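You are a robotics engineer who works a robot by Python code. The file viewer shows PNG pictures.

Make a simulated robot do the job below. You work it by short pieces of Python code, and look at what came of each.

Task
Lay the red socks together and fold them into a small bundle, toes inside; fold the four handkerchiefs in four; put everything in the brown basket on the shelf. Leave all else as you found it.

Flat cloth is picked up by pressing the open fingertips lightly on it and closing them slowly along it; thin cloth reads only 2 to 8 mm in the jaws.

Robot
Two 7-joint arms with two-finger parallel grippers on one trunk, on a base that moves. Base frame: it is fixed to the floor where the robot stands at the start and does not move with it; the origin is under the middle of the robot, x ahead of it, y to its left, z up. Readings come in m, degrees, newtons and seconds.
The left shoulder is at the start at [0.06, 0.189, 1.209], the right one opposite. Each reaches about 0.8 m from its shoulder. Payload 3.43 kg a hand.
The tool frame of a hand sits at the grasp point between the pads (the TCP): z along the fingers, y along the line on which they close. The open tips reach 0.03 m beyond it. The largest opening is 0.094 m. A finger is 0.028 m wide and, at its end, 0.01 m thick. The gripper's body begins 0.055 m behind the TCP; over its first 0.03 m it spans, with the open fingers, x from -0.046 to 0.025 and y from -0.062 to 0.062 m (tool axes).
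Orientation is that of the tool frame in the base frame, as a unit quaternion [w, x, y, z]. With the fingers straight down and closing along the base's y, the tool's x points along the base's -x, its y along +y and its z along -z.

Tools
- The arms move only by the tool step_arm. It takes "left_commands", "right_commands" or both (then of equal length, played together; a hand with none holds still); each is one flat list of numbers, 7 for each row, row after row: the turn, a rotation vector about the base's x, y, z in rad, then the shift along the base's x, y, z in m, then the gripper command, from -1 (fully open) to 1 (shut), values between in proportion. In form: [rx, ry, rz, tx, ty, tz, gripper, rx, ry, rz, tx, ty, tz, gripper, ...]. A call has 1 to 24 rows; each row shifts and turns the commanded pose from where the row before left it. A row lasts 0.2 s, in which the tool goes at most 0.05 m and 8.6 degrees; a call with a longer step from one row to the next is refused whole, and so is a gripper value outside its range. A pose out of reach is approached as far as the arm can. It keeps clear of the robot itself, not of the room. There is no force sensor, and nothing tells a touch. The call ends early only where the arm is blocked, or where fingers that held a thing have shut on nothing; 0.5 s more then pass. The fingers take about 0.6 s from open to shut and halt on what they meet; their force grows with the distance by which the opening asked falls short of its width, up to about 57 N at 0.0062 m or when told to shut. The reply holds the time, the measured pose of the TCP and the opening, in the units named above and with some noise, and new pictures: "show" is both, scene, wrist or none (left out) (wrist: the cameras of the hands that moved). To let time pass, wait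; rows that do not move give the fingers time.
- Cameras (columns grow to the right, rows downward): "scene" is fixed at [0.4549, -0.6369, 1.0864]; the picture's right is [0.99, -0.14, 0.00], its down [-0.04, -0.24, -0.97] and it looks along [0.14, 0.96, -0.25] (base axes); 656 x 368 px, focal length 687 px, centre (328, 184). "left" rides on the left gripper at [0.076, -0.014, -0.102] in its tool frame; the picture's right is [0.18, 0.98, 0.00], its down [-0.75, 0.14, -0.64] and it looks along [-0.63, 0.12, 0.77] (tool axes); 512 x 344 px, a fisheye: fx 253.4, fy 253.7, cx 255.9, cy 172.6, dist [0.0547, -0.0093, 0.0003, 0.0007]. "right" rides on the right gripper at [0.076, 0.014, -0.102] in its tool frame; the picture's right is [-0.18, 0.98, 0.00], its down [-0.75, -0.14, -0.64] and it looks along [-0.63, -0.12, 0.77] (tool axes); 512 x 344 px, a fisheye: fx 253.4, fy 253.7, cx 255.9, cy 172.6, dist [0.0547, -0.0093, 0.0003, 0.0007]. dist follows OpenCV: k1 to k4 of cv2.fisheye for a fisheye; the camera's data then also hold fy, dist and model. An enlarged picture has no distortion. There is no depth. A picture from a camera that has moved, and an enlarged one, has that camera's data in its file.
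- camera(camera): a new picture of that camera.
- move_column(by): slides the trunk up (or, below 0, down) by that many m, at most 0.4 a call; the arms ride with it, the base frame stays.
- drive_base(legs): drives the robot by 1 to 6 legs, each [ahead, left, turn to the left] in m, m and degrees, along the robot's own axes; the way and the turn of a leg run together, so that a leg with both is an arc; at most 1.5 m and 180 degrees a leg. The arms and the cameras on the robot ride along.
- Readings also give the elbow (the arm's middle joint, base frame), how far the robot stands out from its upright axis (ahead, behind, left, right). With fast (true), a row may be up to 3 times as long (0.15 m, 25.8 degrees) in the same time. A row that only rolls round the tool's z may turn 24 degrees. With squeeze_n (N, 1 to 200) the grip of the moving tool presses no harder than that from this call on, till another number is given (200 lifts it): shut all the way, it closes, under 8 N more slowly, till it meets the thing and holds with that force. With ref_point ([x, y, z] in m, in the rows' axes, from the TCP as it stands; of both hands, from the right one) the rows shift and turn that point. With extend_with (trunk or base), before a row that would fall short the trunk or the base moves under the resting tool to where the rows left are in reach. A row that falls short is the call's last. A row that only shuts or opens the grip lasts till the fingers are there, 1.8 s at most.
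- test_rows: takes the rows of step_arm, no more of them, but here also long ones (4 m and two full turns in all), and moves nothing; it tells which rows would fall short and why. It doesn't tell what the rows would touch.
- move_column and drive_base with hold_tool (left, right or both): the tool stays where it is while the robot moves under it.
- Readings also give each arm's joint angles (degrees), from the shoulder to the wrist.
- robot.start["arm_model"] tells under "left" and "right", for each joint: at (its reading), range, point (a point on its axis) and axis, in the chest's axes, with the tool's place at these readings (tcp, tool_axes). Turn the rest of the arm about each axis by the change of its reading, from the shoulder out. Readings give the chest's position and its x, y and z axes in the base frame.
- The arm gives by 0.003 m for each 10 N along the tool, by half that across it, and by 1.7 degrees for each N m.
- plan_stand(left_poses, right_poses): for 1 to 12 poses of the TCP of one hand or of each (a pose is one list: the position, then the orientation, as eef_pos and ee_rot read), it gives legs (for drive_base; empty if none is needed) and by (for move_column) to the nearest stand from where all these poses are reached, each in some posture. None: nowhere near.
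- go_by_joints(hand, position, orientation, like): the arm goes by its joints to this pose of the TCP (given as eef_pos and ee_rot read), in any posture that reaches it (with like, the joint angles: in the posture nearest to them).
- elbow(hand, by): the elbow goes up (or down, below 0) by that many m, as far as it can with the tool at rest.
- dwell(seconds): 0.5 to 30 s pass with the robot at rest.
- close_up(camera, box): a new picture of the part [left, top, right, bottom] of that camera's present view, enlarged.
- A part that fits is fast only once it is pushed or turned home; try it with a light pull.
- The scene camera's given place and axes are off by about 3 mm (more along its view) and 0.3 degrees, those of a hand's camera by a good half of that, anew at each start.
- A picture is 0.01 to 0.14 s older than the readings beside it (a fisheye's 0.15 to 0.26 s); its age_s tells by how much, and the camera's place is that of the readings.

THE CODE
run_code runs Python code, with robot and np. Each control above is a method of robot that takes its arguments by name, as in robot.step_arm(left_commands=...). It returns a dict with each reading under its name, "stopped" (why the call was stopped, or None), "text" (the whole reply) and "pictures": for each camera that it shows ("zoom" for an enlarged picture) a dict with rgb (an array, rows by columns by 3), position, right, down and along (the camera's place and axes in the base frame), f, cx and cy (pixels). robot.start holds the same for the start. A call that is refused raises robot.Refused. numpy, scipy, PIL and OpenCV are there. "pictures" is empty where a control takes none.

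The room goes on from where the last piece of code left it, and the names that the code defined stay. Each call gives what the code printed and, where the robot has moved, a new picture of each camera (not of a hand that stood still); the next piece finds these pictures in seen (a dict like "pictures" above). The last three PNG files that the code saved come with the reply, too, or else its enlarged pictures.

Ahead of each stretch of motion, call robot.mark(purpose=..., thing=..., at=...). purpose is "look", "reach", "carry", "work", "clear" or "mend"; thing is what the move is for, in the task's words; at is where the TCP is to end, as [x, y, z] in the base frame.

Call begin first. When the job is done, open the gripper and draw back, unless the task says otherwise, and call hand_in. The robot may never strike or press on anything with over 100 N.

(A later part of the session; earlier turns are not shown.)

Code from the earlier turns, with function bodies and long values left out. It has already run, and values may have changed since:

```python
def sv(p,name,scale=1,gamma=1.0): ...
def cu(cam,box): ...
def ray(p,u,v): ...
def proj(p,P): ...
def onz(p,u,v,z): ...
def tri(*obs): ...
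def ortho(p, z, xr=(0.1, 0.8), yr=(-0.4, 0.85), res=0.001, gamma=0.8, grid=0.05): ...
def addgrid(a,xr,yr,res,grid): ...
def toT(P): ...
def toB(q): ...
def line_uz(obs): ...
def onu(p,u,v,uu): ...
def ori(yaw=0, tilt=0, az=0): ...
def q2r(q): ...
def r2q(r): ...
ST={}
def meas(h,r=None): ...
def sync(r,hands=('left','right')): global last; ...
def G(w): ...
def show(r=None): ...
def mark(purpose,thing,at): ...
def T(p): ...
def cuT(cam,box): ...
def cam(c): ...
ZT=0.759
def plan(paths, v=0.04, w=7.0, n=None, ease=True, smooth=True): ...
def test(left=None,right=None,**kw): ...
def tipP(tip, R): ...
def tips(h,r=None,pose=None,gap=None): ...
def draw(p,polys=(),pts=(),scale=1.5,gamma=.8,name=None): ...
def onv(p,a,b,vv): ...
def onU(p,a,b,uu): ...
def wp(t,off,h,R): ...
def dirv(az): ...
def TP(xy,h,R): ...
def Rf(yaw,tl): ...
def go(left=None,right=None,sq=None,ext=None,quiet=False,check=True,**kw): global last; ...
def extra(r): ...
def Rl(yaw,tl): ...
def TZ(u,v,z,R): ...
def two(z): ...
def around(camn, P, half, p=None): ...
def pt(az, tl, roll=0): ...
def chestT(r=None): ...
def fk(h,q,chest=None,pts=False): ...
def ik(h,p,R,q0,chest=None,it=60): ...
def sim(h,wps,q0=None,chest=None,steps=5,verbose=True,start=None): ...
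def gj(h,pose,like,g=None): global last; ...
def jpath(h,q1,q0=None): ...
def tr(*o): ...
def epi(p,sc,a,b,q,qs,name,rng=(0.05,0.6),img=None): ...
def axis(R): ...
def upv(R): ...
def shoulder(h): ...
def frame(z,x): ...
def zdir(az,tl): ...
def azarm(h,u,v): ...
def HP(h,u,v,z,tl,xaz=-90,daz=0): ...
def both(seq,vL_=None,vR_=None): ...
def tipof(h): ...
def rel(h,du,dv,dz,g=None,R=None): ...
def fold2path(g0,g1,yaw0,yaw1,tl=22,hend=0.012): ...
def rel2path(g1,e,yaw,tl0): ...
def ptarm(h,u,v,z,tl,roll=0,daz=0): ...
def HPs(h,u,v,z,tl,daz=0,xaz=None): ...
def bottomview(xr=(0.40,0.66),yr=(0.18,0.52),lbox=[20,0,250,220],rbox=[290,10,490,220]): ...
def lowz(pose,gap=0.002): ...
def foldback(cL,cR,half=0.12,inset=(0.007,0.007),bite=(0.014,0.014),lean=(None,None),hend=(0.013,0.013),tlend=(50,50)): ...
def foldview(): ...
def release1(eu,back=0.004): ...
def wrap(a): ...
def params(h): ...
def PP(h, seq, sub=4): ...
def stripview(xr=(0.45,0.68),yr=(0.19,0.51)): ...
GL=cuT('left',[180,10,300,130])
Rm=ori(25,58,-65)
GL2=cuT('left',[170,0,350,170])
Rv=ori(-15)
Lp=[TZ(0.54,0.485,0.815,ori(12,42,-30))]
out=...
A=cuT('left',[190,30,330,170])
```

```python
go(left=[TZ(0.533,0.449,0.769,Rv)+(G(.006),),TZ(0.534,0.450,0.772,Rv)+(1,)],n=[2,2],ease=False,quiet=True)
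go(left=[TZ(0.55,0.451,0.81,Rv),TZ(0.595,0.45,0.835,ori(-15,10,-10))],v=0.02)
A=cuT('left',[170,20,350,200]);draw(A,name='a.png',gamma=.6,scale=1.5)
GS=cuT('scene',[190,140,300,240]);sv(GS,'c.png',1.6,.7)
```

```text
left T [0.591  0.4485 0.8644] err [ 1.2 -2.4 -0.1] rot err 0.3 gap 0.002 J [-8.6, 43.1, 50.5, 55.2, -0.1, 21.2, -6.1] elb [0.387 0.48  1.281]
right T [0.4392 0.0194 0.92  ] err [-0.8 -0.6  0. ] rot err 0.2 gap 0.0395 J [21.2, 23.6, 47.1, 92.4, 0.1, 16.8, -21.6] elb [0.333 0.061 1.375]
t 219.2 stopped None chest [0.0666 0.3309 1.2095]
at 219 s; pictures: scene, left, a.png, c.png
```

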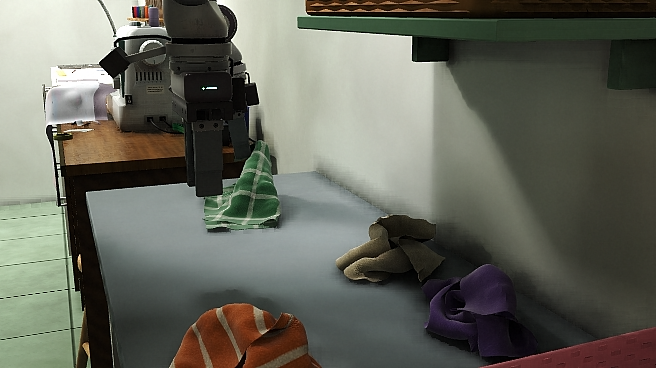

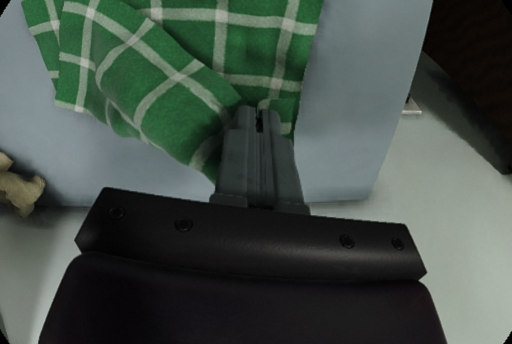

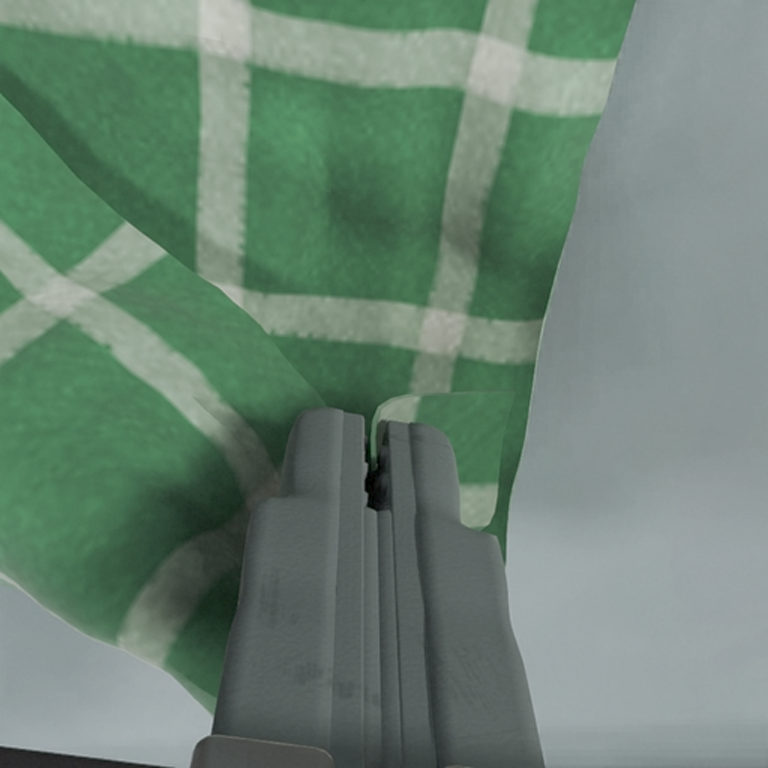

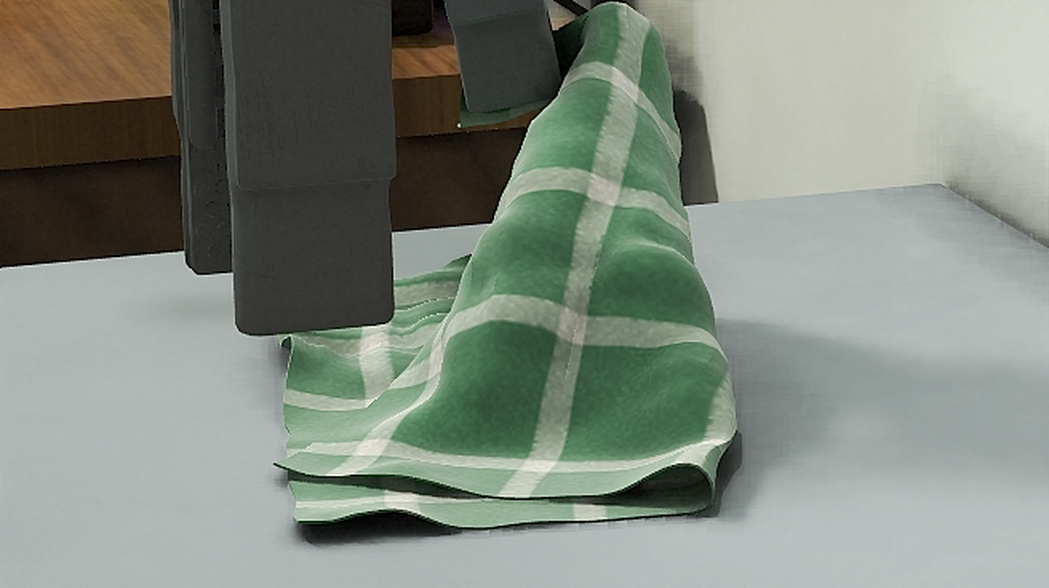

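```python
A,B,C=stripview();C=cuT('left',[0,0,400,130])
sv(np.hstack([ortho(C,.763,(0.45,0.68),(0.19,0.51),0.0005,gamma=.6,grid=.02),ortho(A,.763,(0.45,0.68),(0.19,0.51),0.0005,gamma=.6,grid=.02)]),'a.png')
```

```text
at 219 s; pictures: b.png, a.png
```

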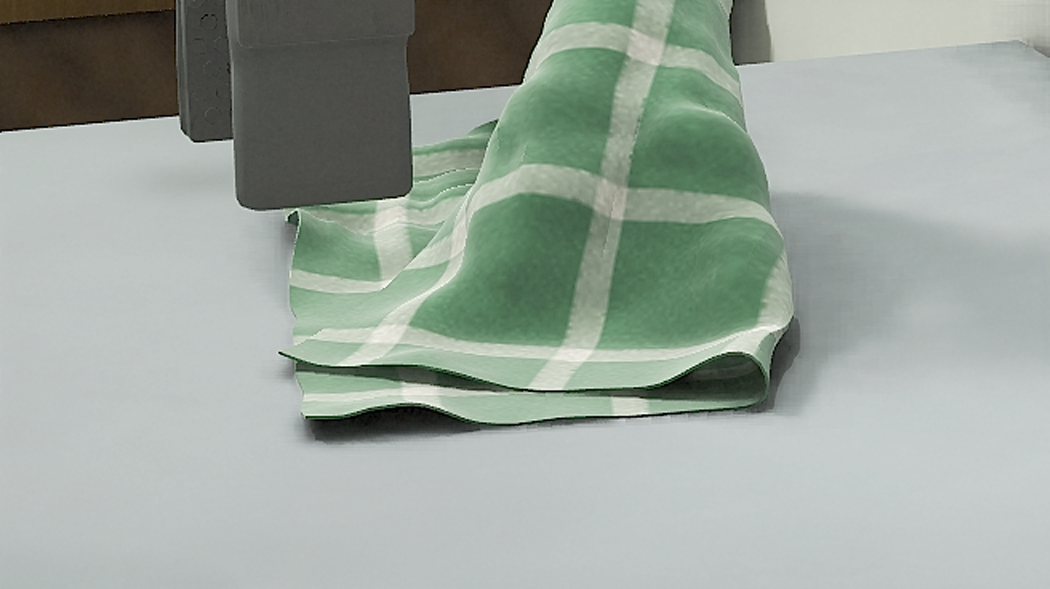

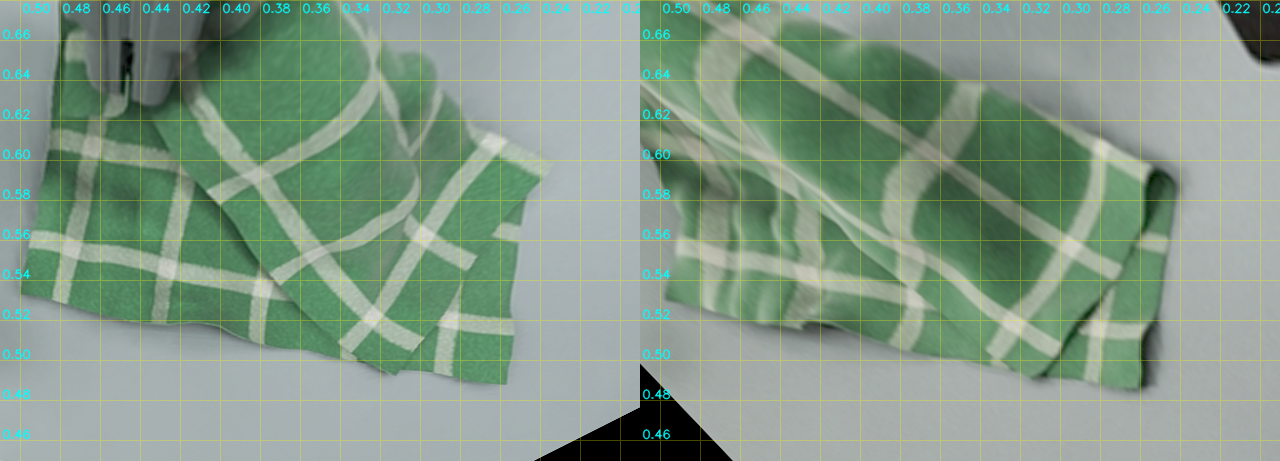

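```python
Rv=ori(-15,12,-12)
go(left=[TZ(0.573,0.457,0.812,Rv)],v=0.02,quiet=True)
go(left=[TZ(0.573,0.459,0.816,Rv)+(G(.06),),TZ(0.567,0.463,0.85,ori(-13,6,-12))+(G(.05),)],n=[2,2.5])
A,B,C=stripview()
```

```text
left T [0.5637 0.4608 0.8795] err [-0.2 -2.8 -0.3] rot err 0.3 gap 0.0515 J [-7.4, 37.3, 52.2, 61.1, 0.5, 23.1, -5.9] elb [0.378 0.486 1.303]
right T [0.4392 0.0194 0.9201] err [-0.8 -0.6  0.1] rot err 0.2 gap 0.0395 J [21.2, 23.6, 47.1, 92.4, 0.1, 16.8, -21.6] elb [0.333 0.061 1.375]
t 222.0 stopped None chest [0.0664 0.331  1.2095]
at 222 s; pictures: scene, left, b.png, a.png
```

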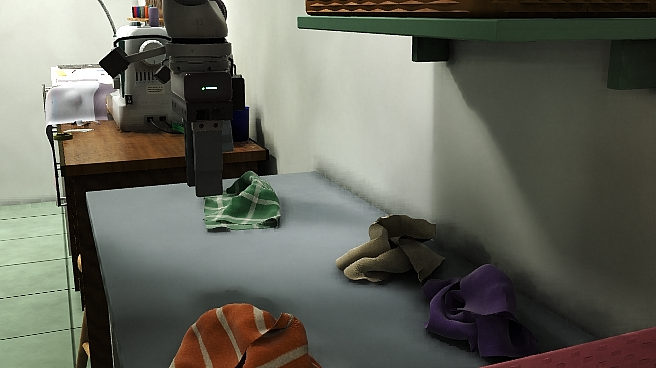

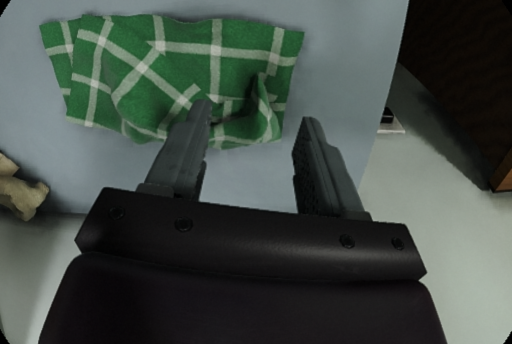

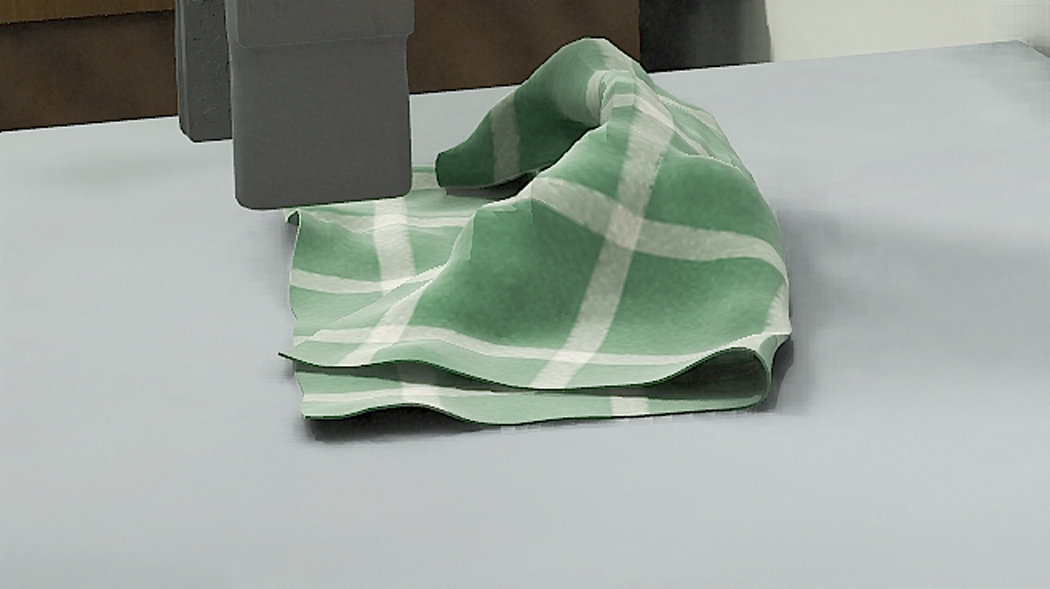

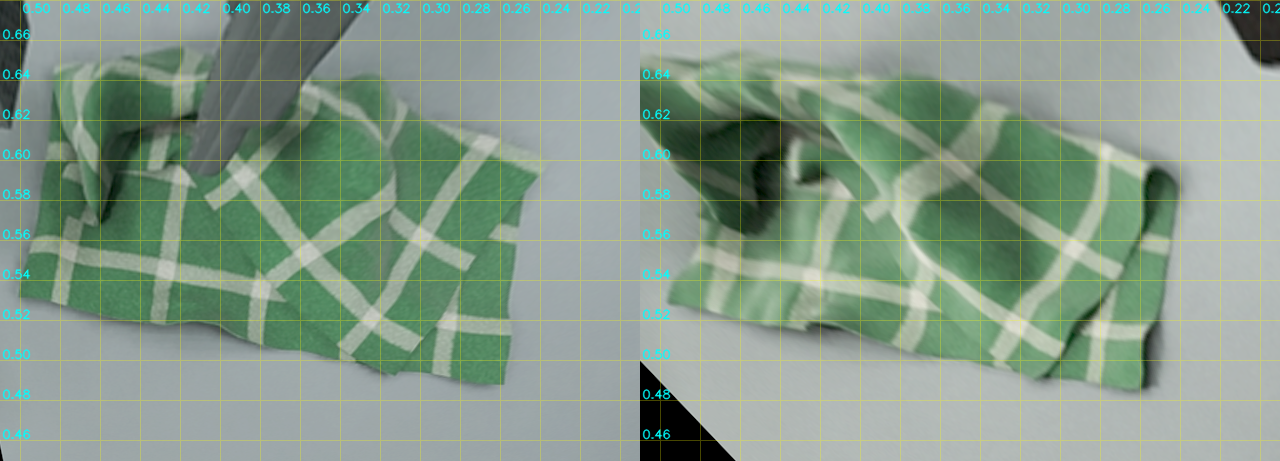

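```python
GL=cuT('left',[195,55,300,160]);sv(GL,'a.png',1.9,.6)
GR=cuT('right',[470,90,512,170]);sv(GR,'b.png',1.6,.6)
GS=cuT('scene',[215,165,280,205]);sv(GS,'c.png',1.6,.6)
```

```text
at 222 s; pictures: a.png, b.png, c.png
```

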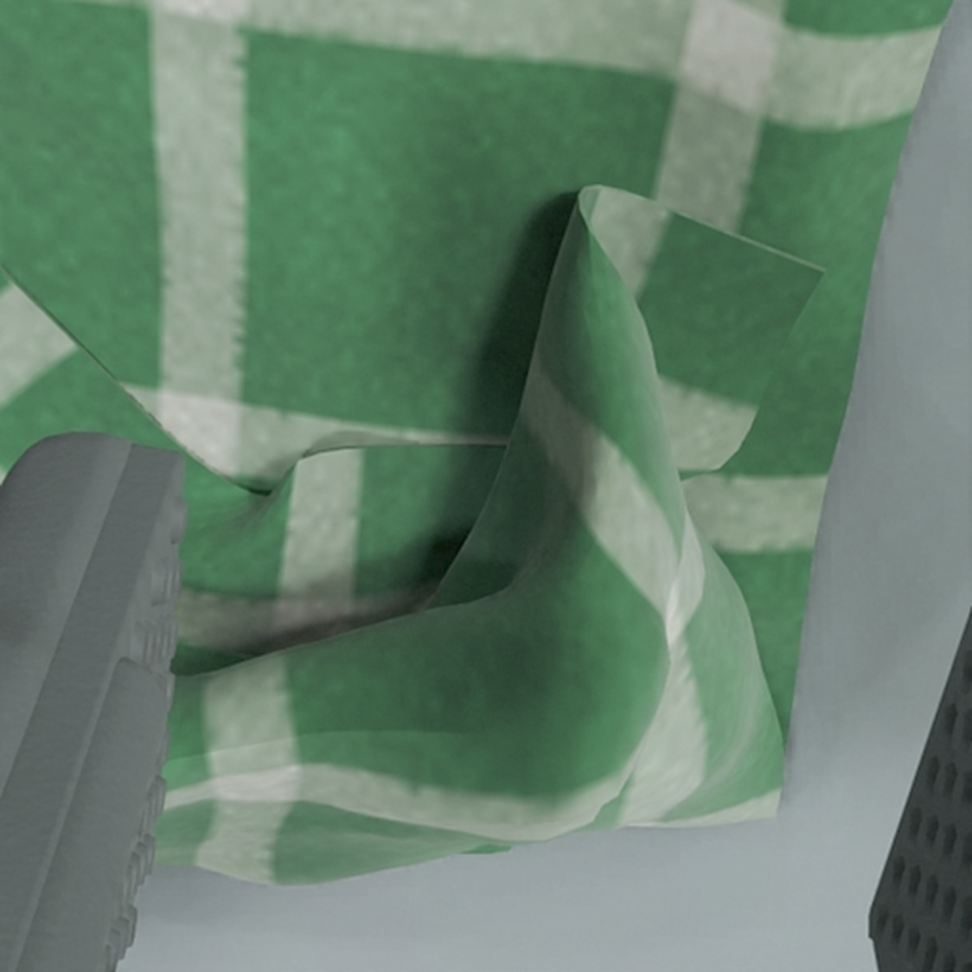

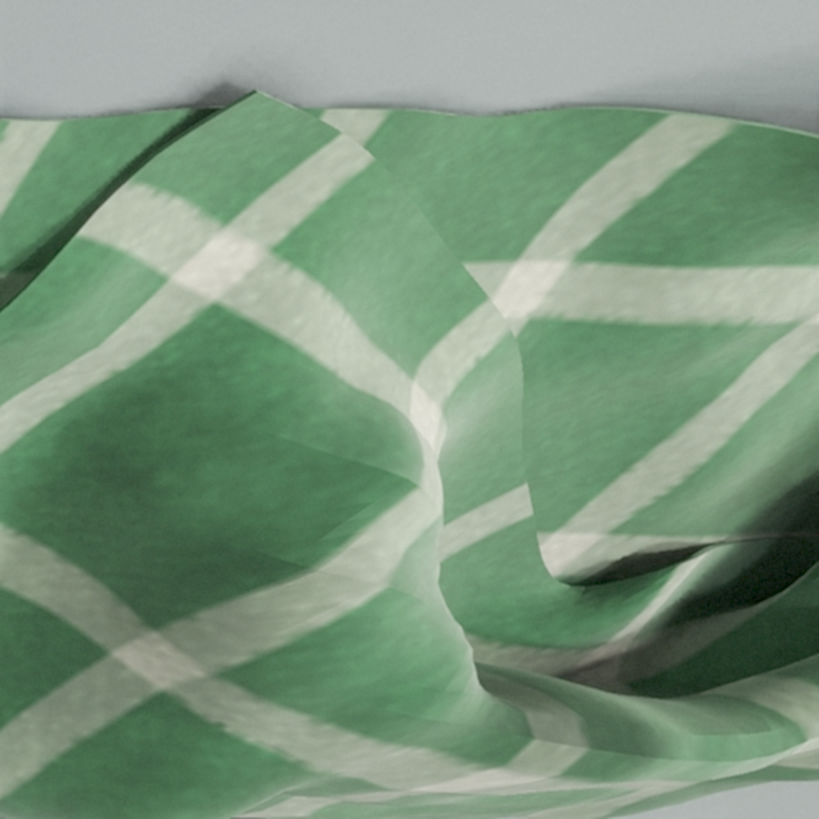

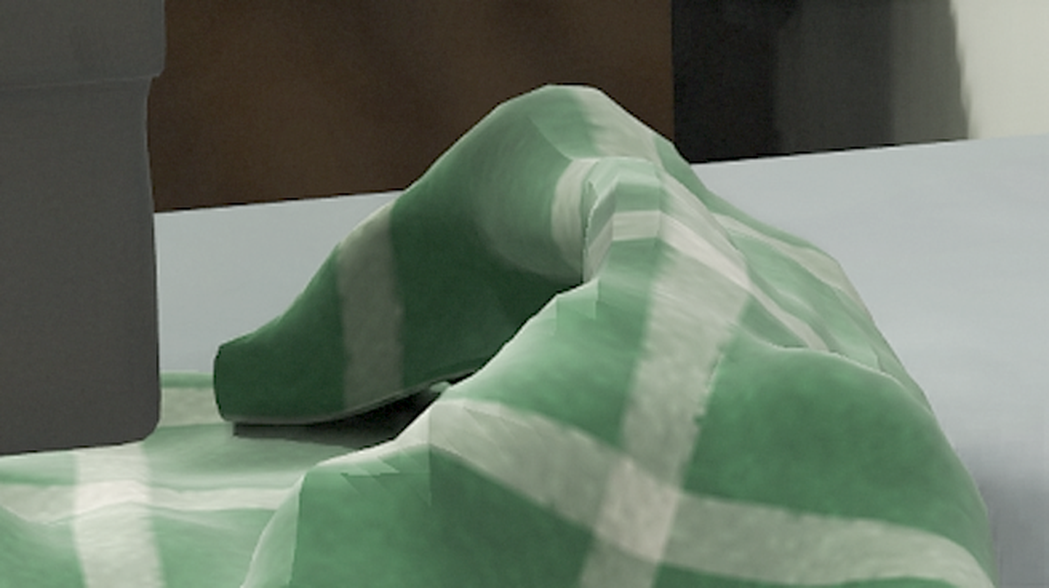

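```python
def resync(hands=('left','right')):
    for h in hands:
        p,R=meas(h);ST[h][0]=p
resync()
C=cuT('left',[0,0,330,130])
cL=np.array([0.532,0.500]);cR=np.array([0.487,0.266])
ev=(cL-cR)/np.linalg.norm(cL-cR);eu=np.array([ev[1],-ev[0]]);rot=np.degrees(np.arctan2(eu[1],eu[0]));print(rot)
EL=cL-0.008*ev;ER=cR+0.006*ev
RLt=frame(zdir(rot,1.5),[*dirv(90+rot),0]);RRt=frame(zdir(rot,1.5),[*dirv(-90+rot),0])
mark('mend','green handkerchief lower corners',TP(ER,0,RRt))
go(left=[(TP(EL+0.011*eu,0.07,ori(-55)),ori(-55),G(.032)),(TP(EL+0.011*eu,0.03,RLt),RLt)],right=[(TP([0.475,0.18],0.10,ori(42)),ori(42),G(.032)),(TP(ER+0.011*eu,0.03,RRt),RRt)],v=0.035)
A=cuT('right',[170,10,370,200]);C=cuT('left',[150,10,350,200])
def foot(h,z=0.761):return [np.c_[P[:,:2],np.full(4,z)] for P in tips(h)]
sv(np.hstack([draw(C,foot('left'),gamma=.55,scale=1.3),draw(A,foot('right'),gamma=.55,scale=1.3)]),'a.png')
```

```text
-10.885527054658748
left T [0.5411 0.4919 0.8184] err [ 0.5  1.7 -0.6] rot err 0.2 gap 0.0315 J [-3.6, 47.5, 51.5, 57.1, 1.0, 22.3, -98.1] elb [0.393 0.502 1.258]
right T [0.4979 0.2712 0.819 ] err [-0.2  1.2  0. ] rot err 0.2 gap 0.0325 J [-19.4, 49.0, 42.9, 71.3, -2.1, 15.4, -57.9] elb [0.386 0.235 1.274]
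t 225.3 stopped None chest [0.0669 0.3322 1.2095]
at 225 s; pictures: scene, right, left, a.png
```

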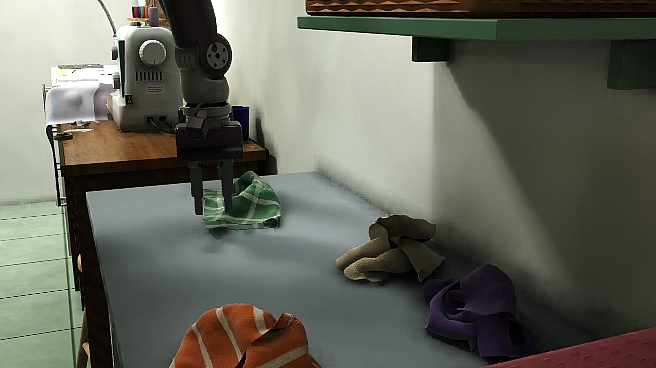

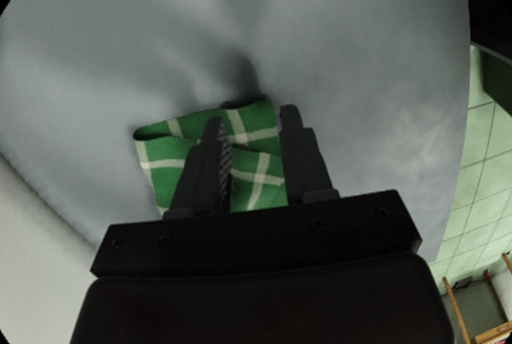

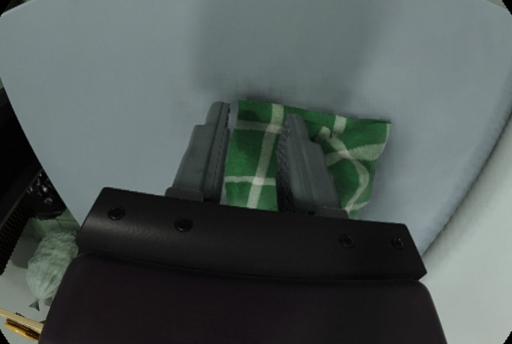

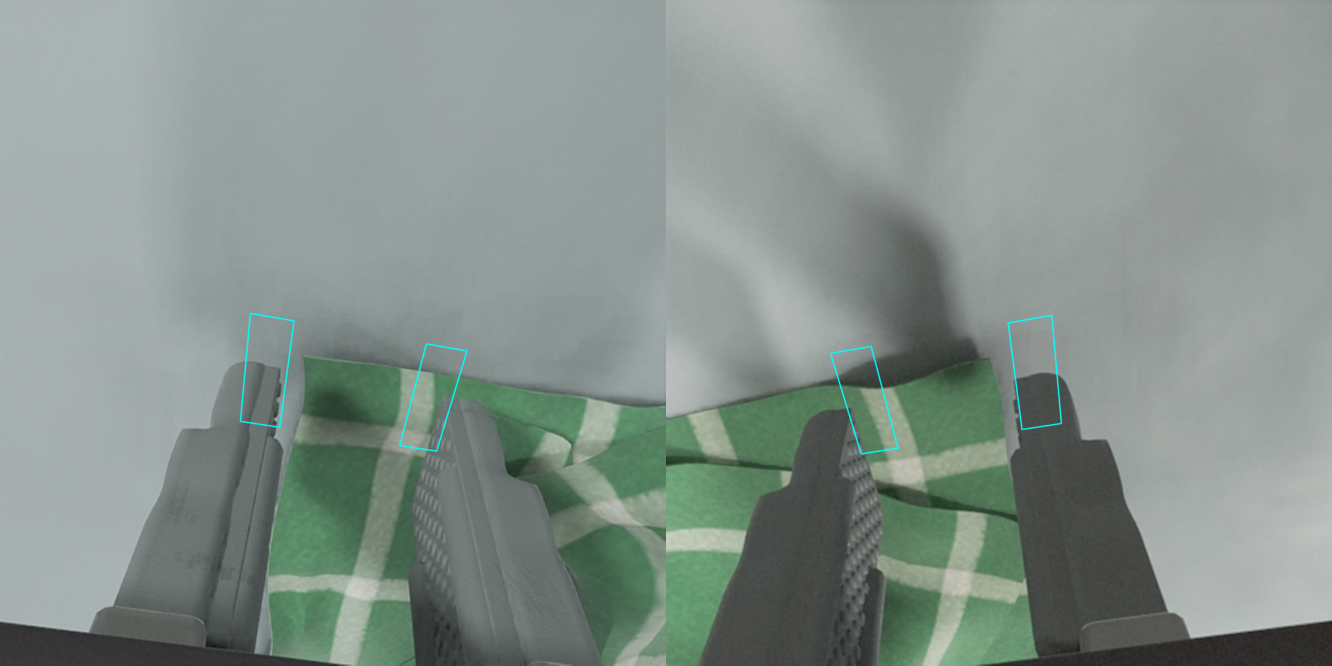

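```python
import inspect
show()
```

```text
left T [0.5411 0.4919 0.8184] err [ 0.5  1.7 -0.6] rot err 0.2 gap 0.0315 J [-3.6, 47.5, 51.5, 57.1, 1.0, 22.3, -98.1] elb [0.393 0.502 1.258]
right T [0.4979 0.2712 0.819 ] err [-0.2  1.2  0. ] rot err 0.2 gap 0.0325 J [-19.4, 49.0, 42.9, 71.3, -2.1, 15.4, -57.9] elb [0.386 0.235 1.274]
t 225.3 stopped None chest [0.0669 0.3322 1.2095]
at 225 s; pictures: none, as the robot has not moved
```

```python
A=cam('right');C=cam('left');B=cam('scene')
sv(np.hstack([draw(C,foot('left')+foot('right'),gamma=.6,scale=1.3),draw(A,foot('left')+foot('right'),gamma=.6,scale=1.3)]),'a.png')
draw(B,name='b.png',gamma=.6,scale=1.6)
print(tipof('left'),tipof('right'),EL,ER,ev,eu,rot)
```

```text
[0.5413 0.4901 0.789 ] [0.4989 0.2698 0.789 ] [0.5305 0.4921] [0.4881 0.2719] [0.1888 0.982 ] [ 0.982  -0.1888] -10.885527054658748
at 225 s; pictures: a.png, b.png
```

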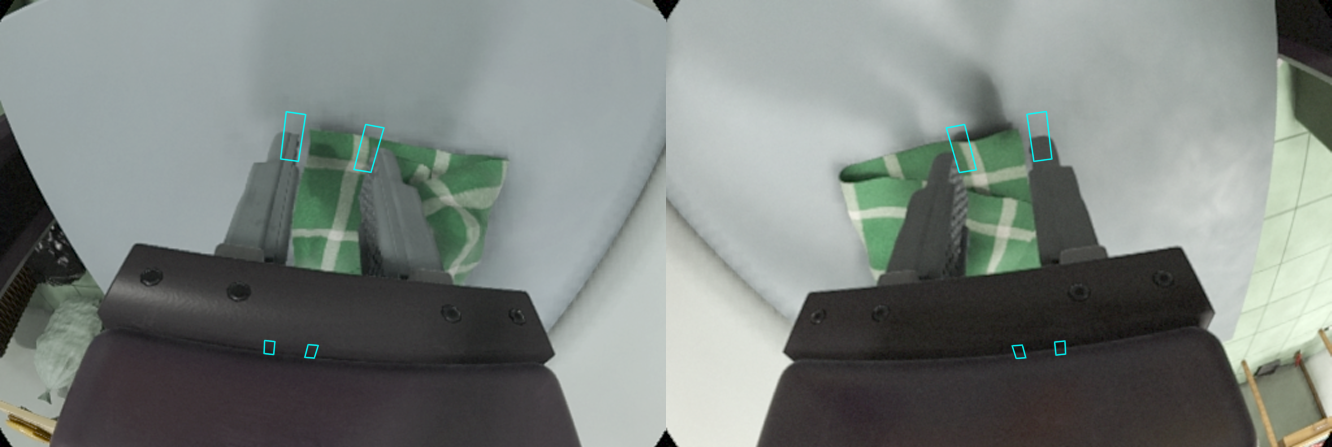

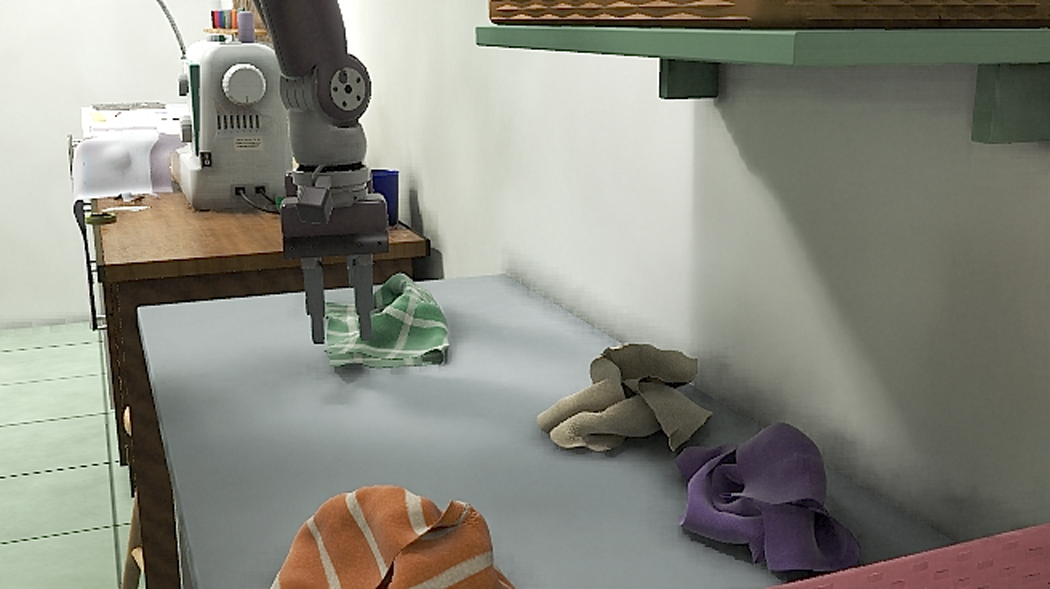

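```python
pL=EL-0.002*ev+0.011*eu;pR=ER+0.003*ev+0.011*eu
mark('reach','green handkerchief',[*pL,ZT+0.03])
go(left=[(TP(pL,0.0,RLt),RLt)],right=[(TP(pR,-0.001,RRt),RRt)],v=0.015,quiet=True)
go(left=[(TP(pL+0.014*eu,0.0,RLt),RLt,1)],right=[(TP(pR+0.014*eu,-0.001,RRt),RRt,1)],n=[7],ease=False,quiet=False)
mark('work','green handkerchief',[0.44,0.456,1.05])
qL=pL+0.016*eu-0.002*ev;qR=pR+0.016*eu+0.002*ev
go(left=[(TP(qL,0.04,RLt),RLt)],right=[(TP(qR,0.04,RRt),RRt)],v=0.02)
A=cuT('right',[150,20,360,220]);C=cuT('left',[150,20,360,220]);sv(np.hstack([draw(C,gamma=.55,scale=1.2),draw(A,gamma=.55,scale=1.2)]),'a.png')
B=cuT('scene',[150,130,330,250]);draw(B,name='b.png',gamma=.55,scale=1.6)
```

```text
left T [0.5537 0.4867 0.7929] err [-0.2  1.1  3.9] rot err 0.5 gap 0.0022 J [-4.2, 55.4, 48.3, 51.3, 0.8, 23.0, -97.5] elb [0.401 0.499 1.229]
right T [0.5126 0.2721 0.7904] err [0.1 1.8 2.4] rot err 0.3 gap 0.0025 J [-19.0, 57.0, 40.2, 64.6, -2.6, 16.7, -58.2] elb [0.394 0.235 1.242]
t 228.3 stopped None chest [0.0653 0.3316 1.2096]
left T [0.5554 0.4844 0.8282] err [-0.   1.1 -0.8] rot err 0.4 gap 0.0022 J [-4.5, 48.1, 49.3, 56.1, 0.7, 24.5, -97.0] elb [0.395 0.498 1.261]
right T [0.5152 0.2731 0.83  ] err [0.4 1.3 1. ] rot err 0.2 gap 0.0022 J [-19.0, 49.4, 40.6, 69.8, -2.4, 18.6, -58.2] elb [0.388 0.233 1.278]
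t 229.5 stopped None chest [0.0673 0.332  1.2095]
at 230 s; pictures: scene, right, left, a.png, b.png
```

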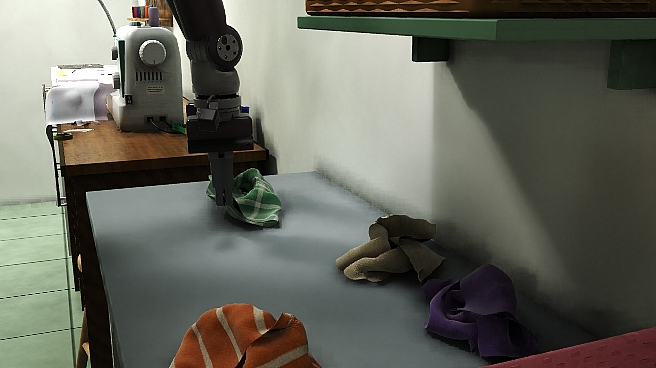

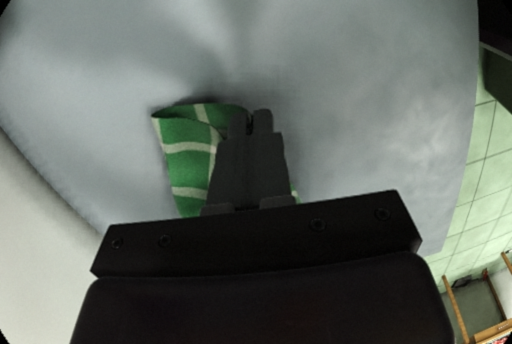

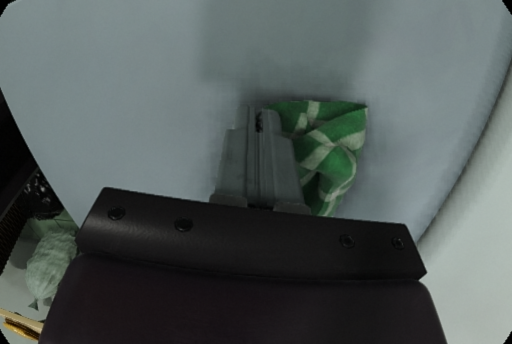

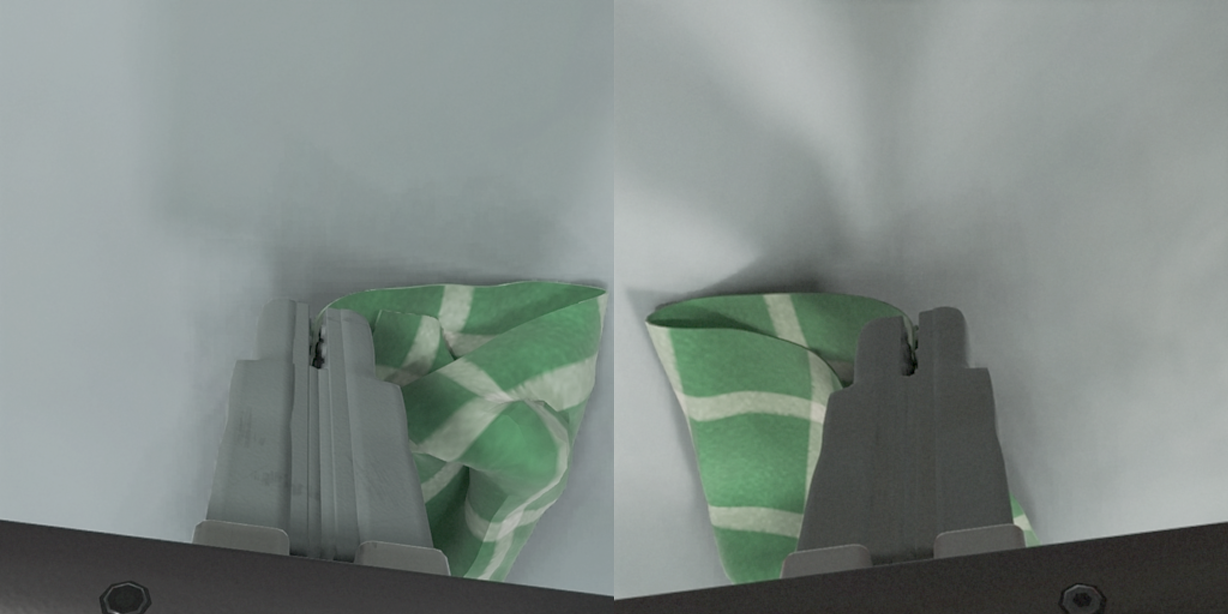

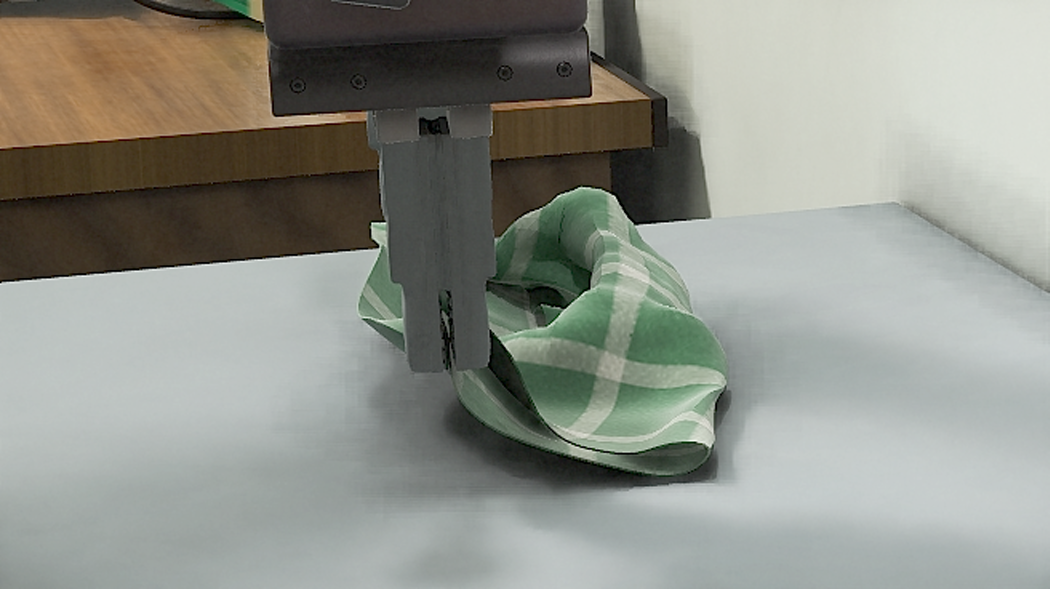

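```python
print(params('left'),params('right'))
vL,vR=0.455,0.237
mark('work','green handkerchief',[0.44,vL,1.04])
go(left=PP('left',[(0.52,0.472,0.92,8,90-6,0),(0.44,vL,1.02,30,90,0)]),right=PP('right',[(0.497,0.256,0.92,8,-90-6,0),(0.44,vR,1.02,30,-90,0)]),v=0.03)
B=cuT('scene',[60,0,340,260]);draw(B,name='b.png',gamma=.55,scale=1.4)
```

```text
[np.float64(0.5562480053446761), np.float64(0.4831170430076788), np.float64(0.799), np.float64(1.499999999999801), np.float64(79.11447294534125), np.float64(-5.93193560474171), 1.0] [np.float64(0.5155914953986288), np.float64(0.2717031912882338), np.float64(0.799), np.float64(1.500000000000287), np.float64(-100.88552705465875), np.float64(-29.14921575132405), 1.0]
left T [0.4247 0.4591 1.0464] err [-0.6  1.   0.4] rot err 0.3 gap 0.0022 J [-11.4, -17.1, 54.7, 122.5, -0.1, -10.4, -79.9] elb [0.201 0.505 1.467]
right T [0.426  0.2332 1.0464] err [0.4 0.5 0.4] rot err 0.3 gap 0.0025 J [-17.1, -16.2, 55.2, 119.7, 1.8, -8.5, -77.1] elb [0.203 0.166 1.464]
t 232.9 stopped None chest [0.0651 0.3319 1.2098]
at 233 s; pictures: scene, right, left, b.png
```

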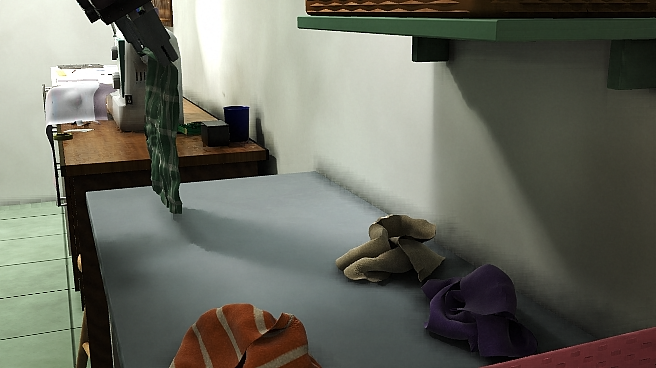

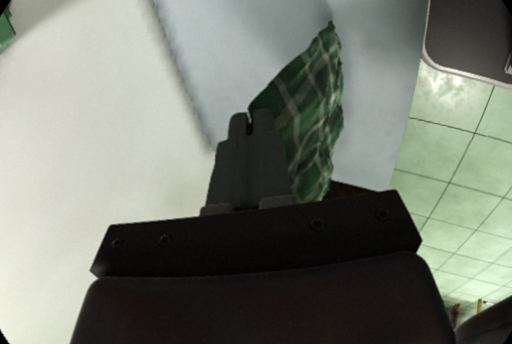

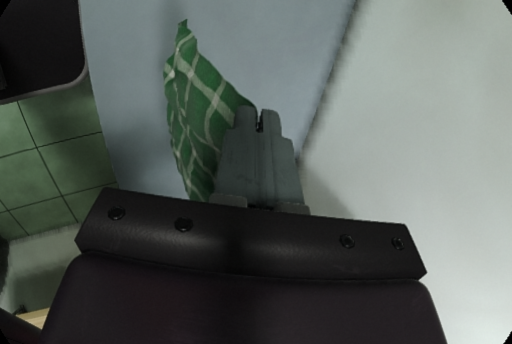

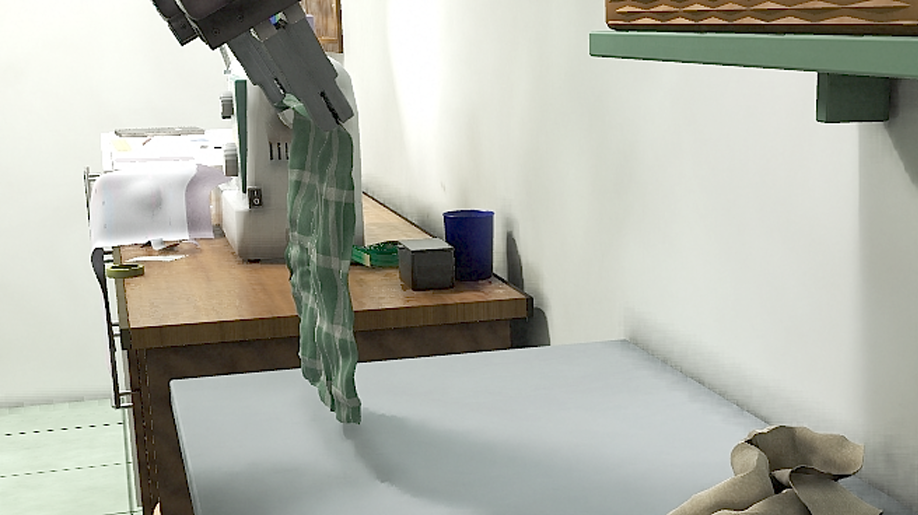

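```python
A=cuT('right',[200,0,400,220]);C=cuT('left',[110,0,310,220]);sv(np.hstack([draw(C,gamma=.5,scale=1.2),draw(A,gamma=.5,scale=1.2)]),'a.png')
B=cuT('scene',[100,30,240,230]);draw(B,name='b.png',gamma=.55,scale=1.4)
```

```text
at 235 s; pictures: a.png, b.png
```

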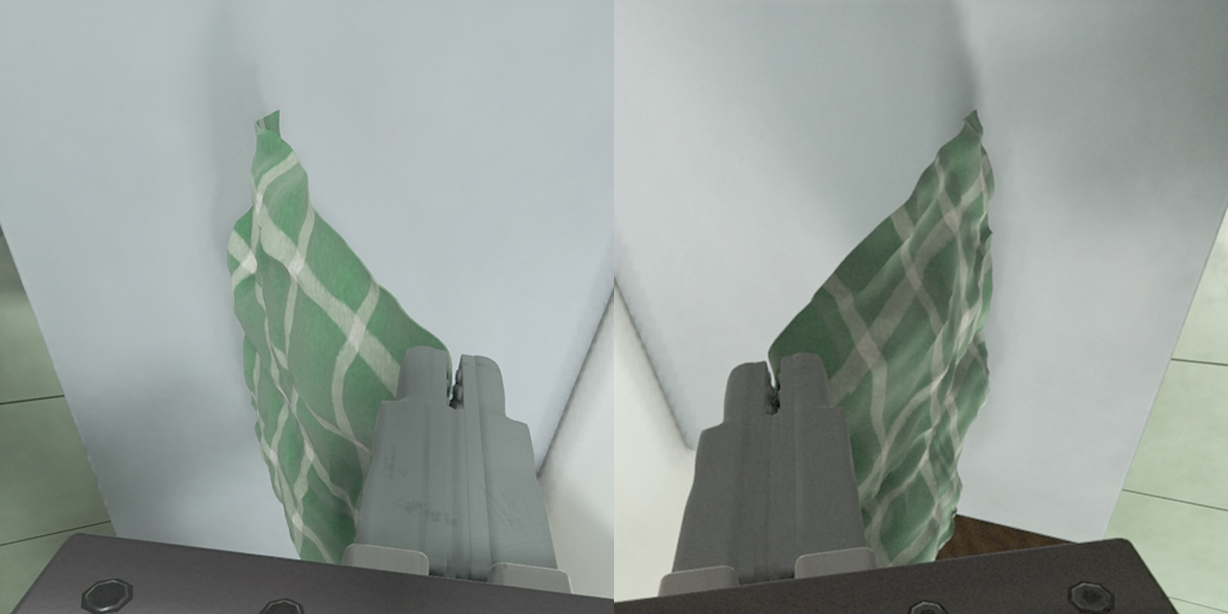

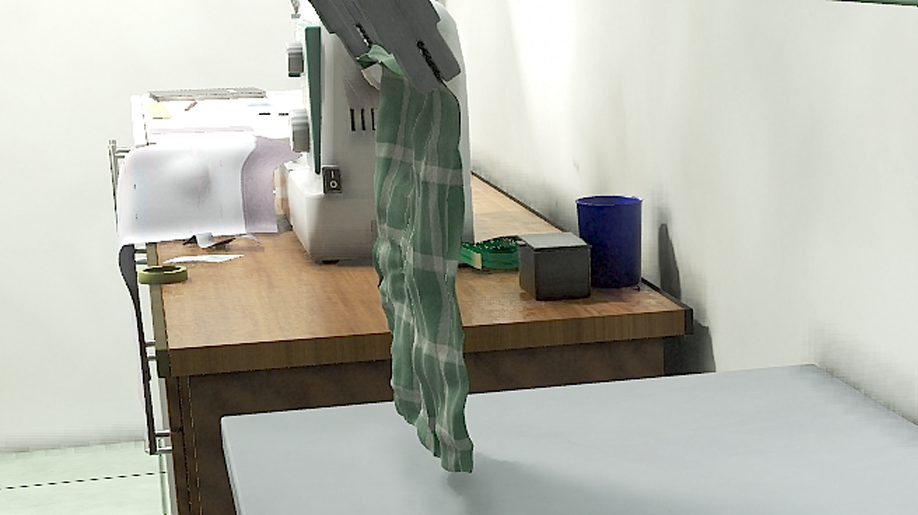

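```python
vL,vR=0.456,0.236
layseq=[(0.455,0.995,28),(0.50,0.955,22),(0.57,0.905,15),(0.64,0.86,12)]
mark('work','green handkerchief',[0.64,vL,0.89])
go(left=[HPs('left',u,vL,z,t) for u,z,t in layseq],right=[HPs('right',u,vR,z,t) for u,z,t in layseq],v=0.025)
A,B,C=bottomview()
```

```text
left T [0.635  0.4571 0.8891] err [ 1.2  0.3 -0.2] rot err 0.5 gap 0.0022 J [-6.8, 50.4, 33.1, 61.7, 0.8, 22.4, -84.1] elb [0.407 0.485 1.293]
right T [0.6353 0.2352 0.8901] err [1.5 0.3 0.8] rot err 0.3 gap 0.0022 J [-10.3, 51.6, 32.0, 60.1, 0.6, 24.2, -80.7] elb [0.405 0.193 1.29 ]
t 238.1 stopped None chest [0.0674 0.3317 1.2075]
at 238 s; pictures: scene, right, left, b.png, a.png
```

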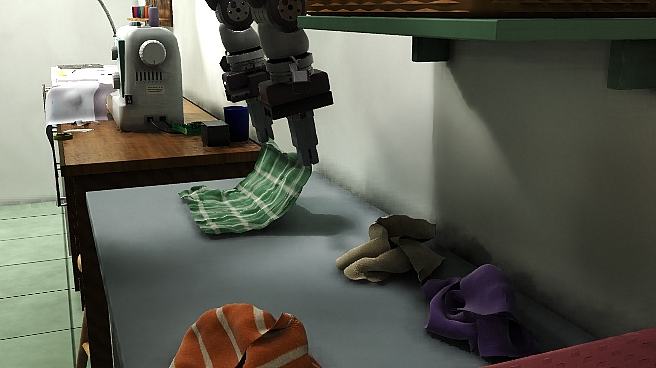

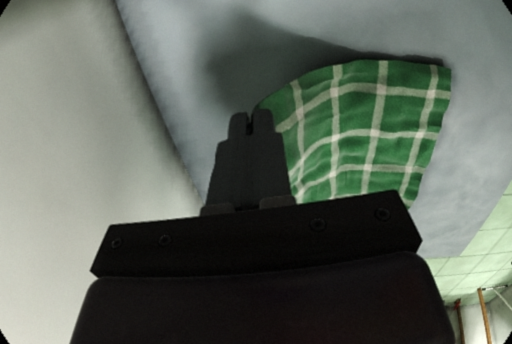

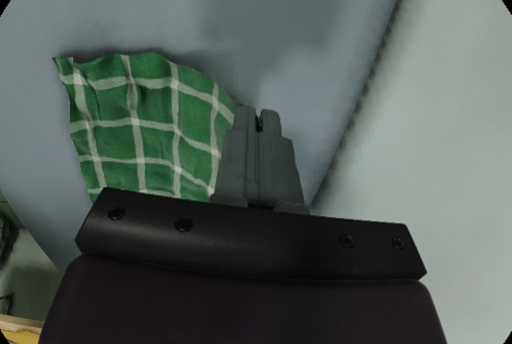

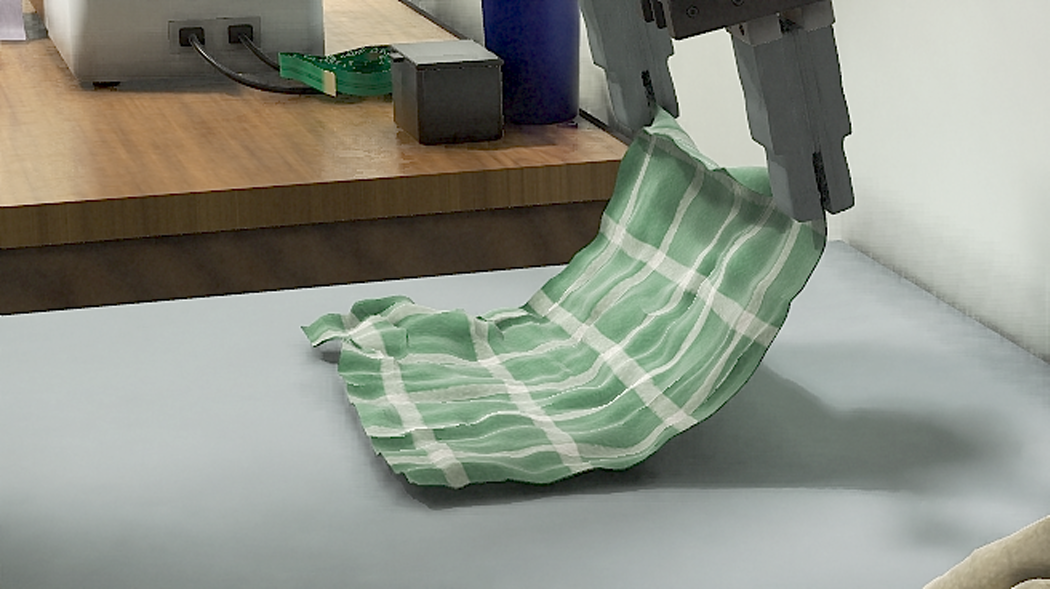

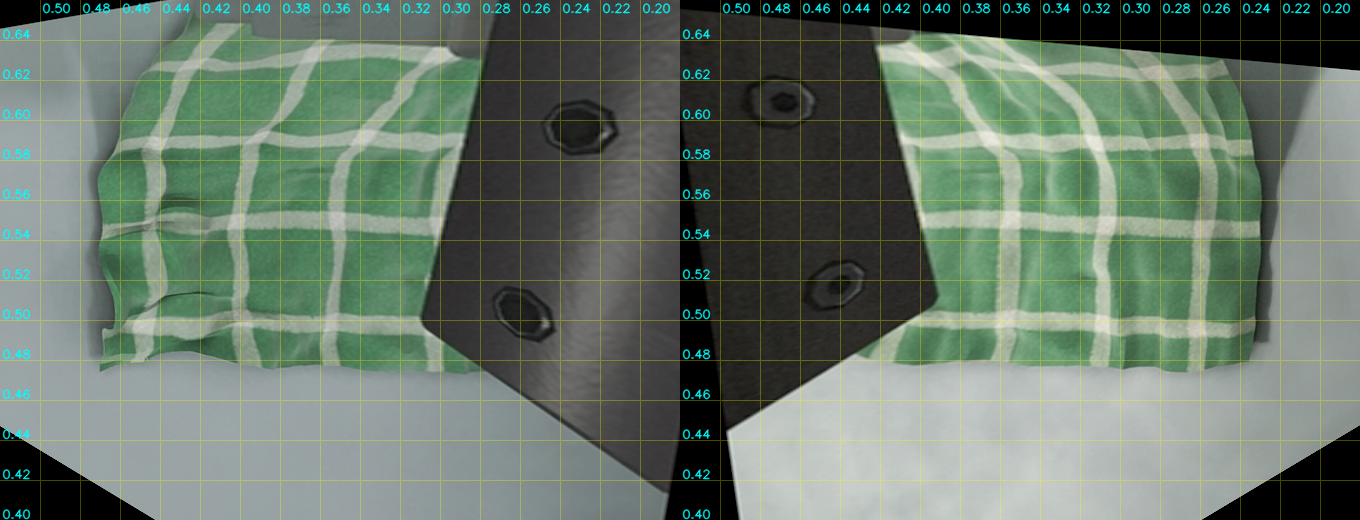

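```python
cL=np.array([0.481,0.468]);cR=np.array([0.482,0.231])
ev=(cL-cR)/np.linalg.norm(cL-cR);eu=np.array([ev[1],-ev[0]])
fb=foldback(cL,cR,inset=(0.009,0.008),bite=(0.016,0.016))
mark('work','green handkerchief',fb['left'][-1][0])
go(**fb,v=0.022)
A,B,C=foldview()
```

```text
left clearances (0.0194, 0.0041, 0.064)
right clearances (0.019, 0.0039, 0.063)
left T [0.4749 0.4611 0.7911] err [ 0.8  0.6 -0.2] rot err 0.3 gap 0.0022 J [-14.4, 50.7, 72.5, 72.5, 9.4, -65.7, -84.4] elb [0.355 0.461 1.193]
right T [0.4759 0.2371 0.7921] err [0.8 0.4 0.8] rot err 0.3 gap 0.0025 J [-21.9, 50.7, 70.7, 72.3, 13.3, -63.3, -82.3] elb [0.347 0.231 1.196]
t 240.6 stopped None chest [0.0665 0.3316 1.2075]
at 241 s; pictures: scene, right, left, a.png, b.png
```

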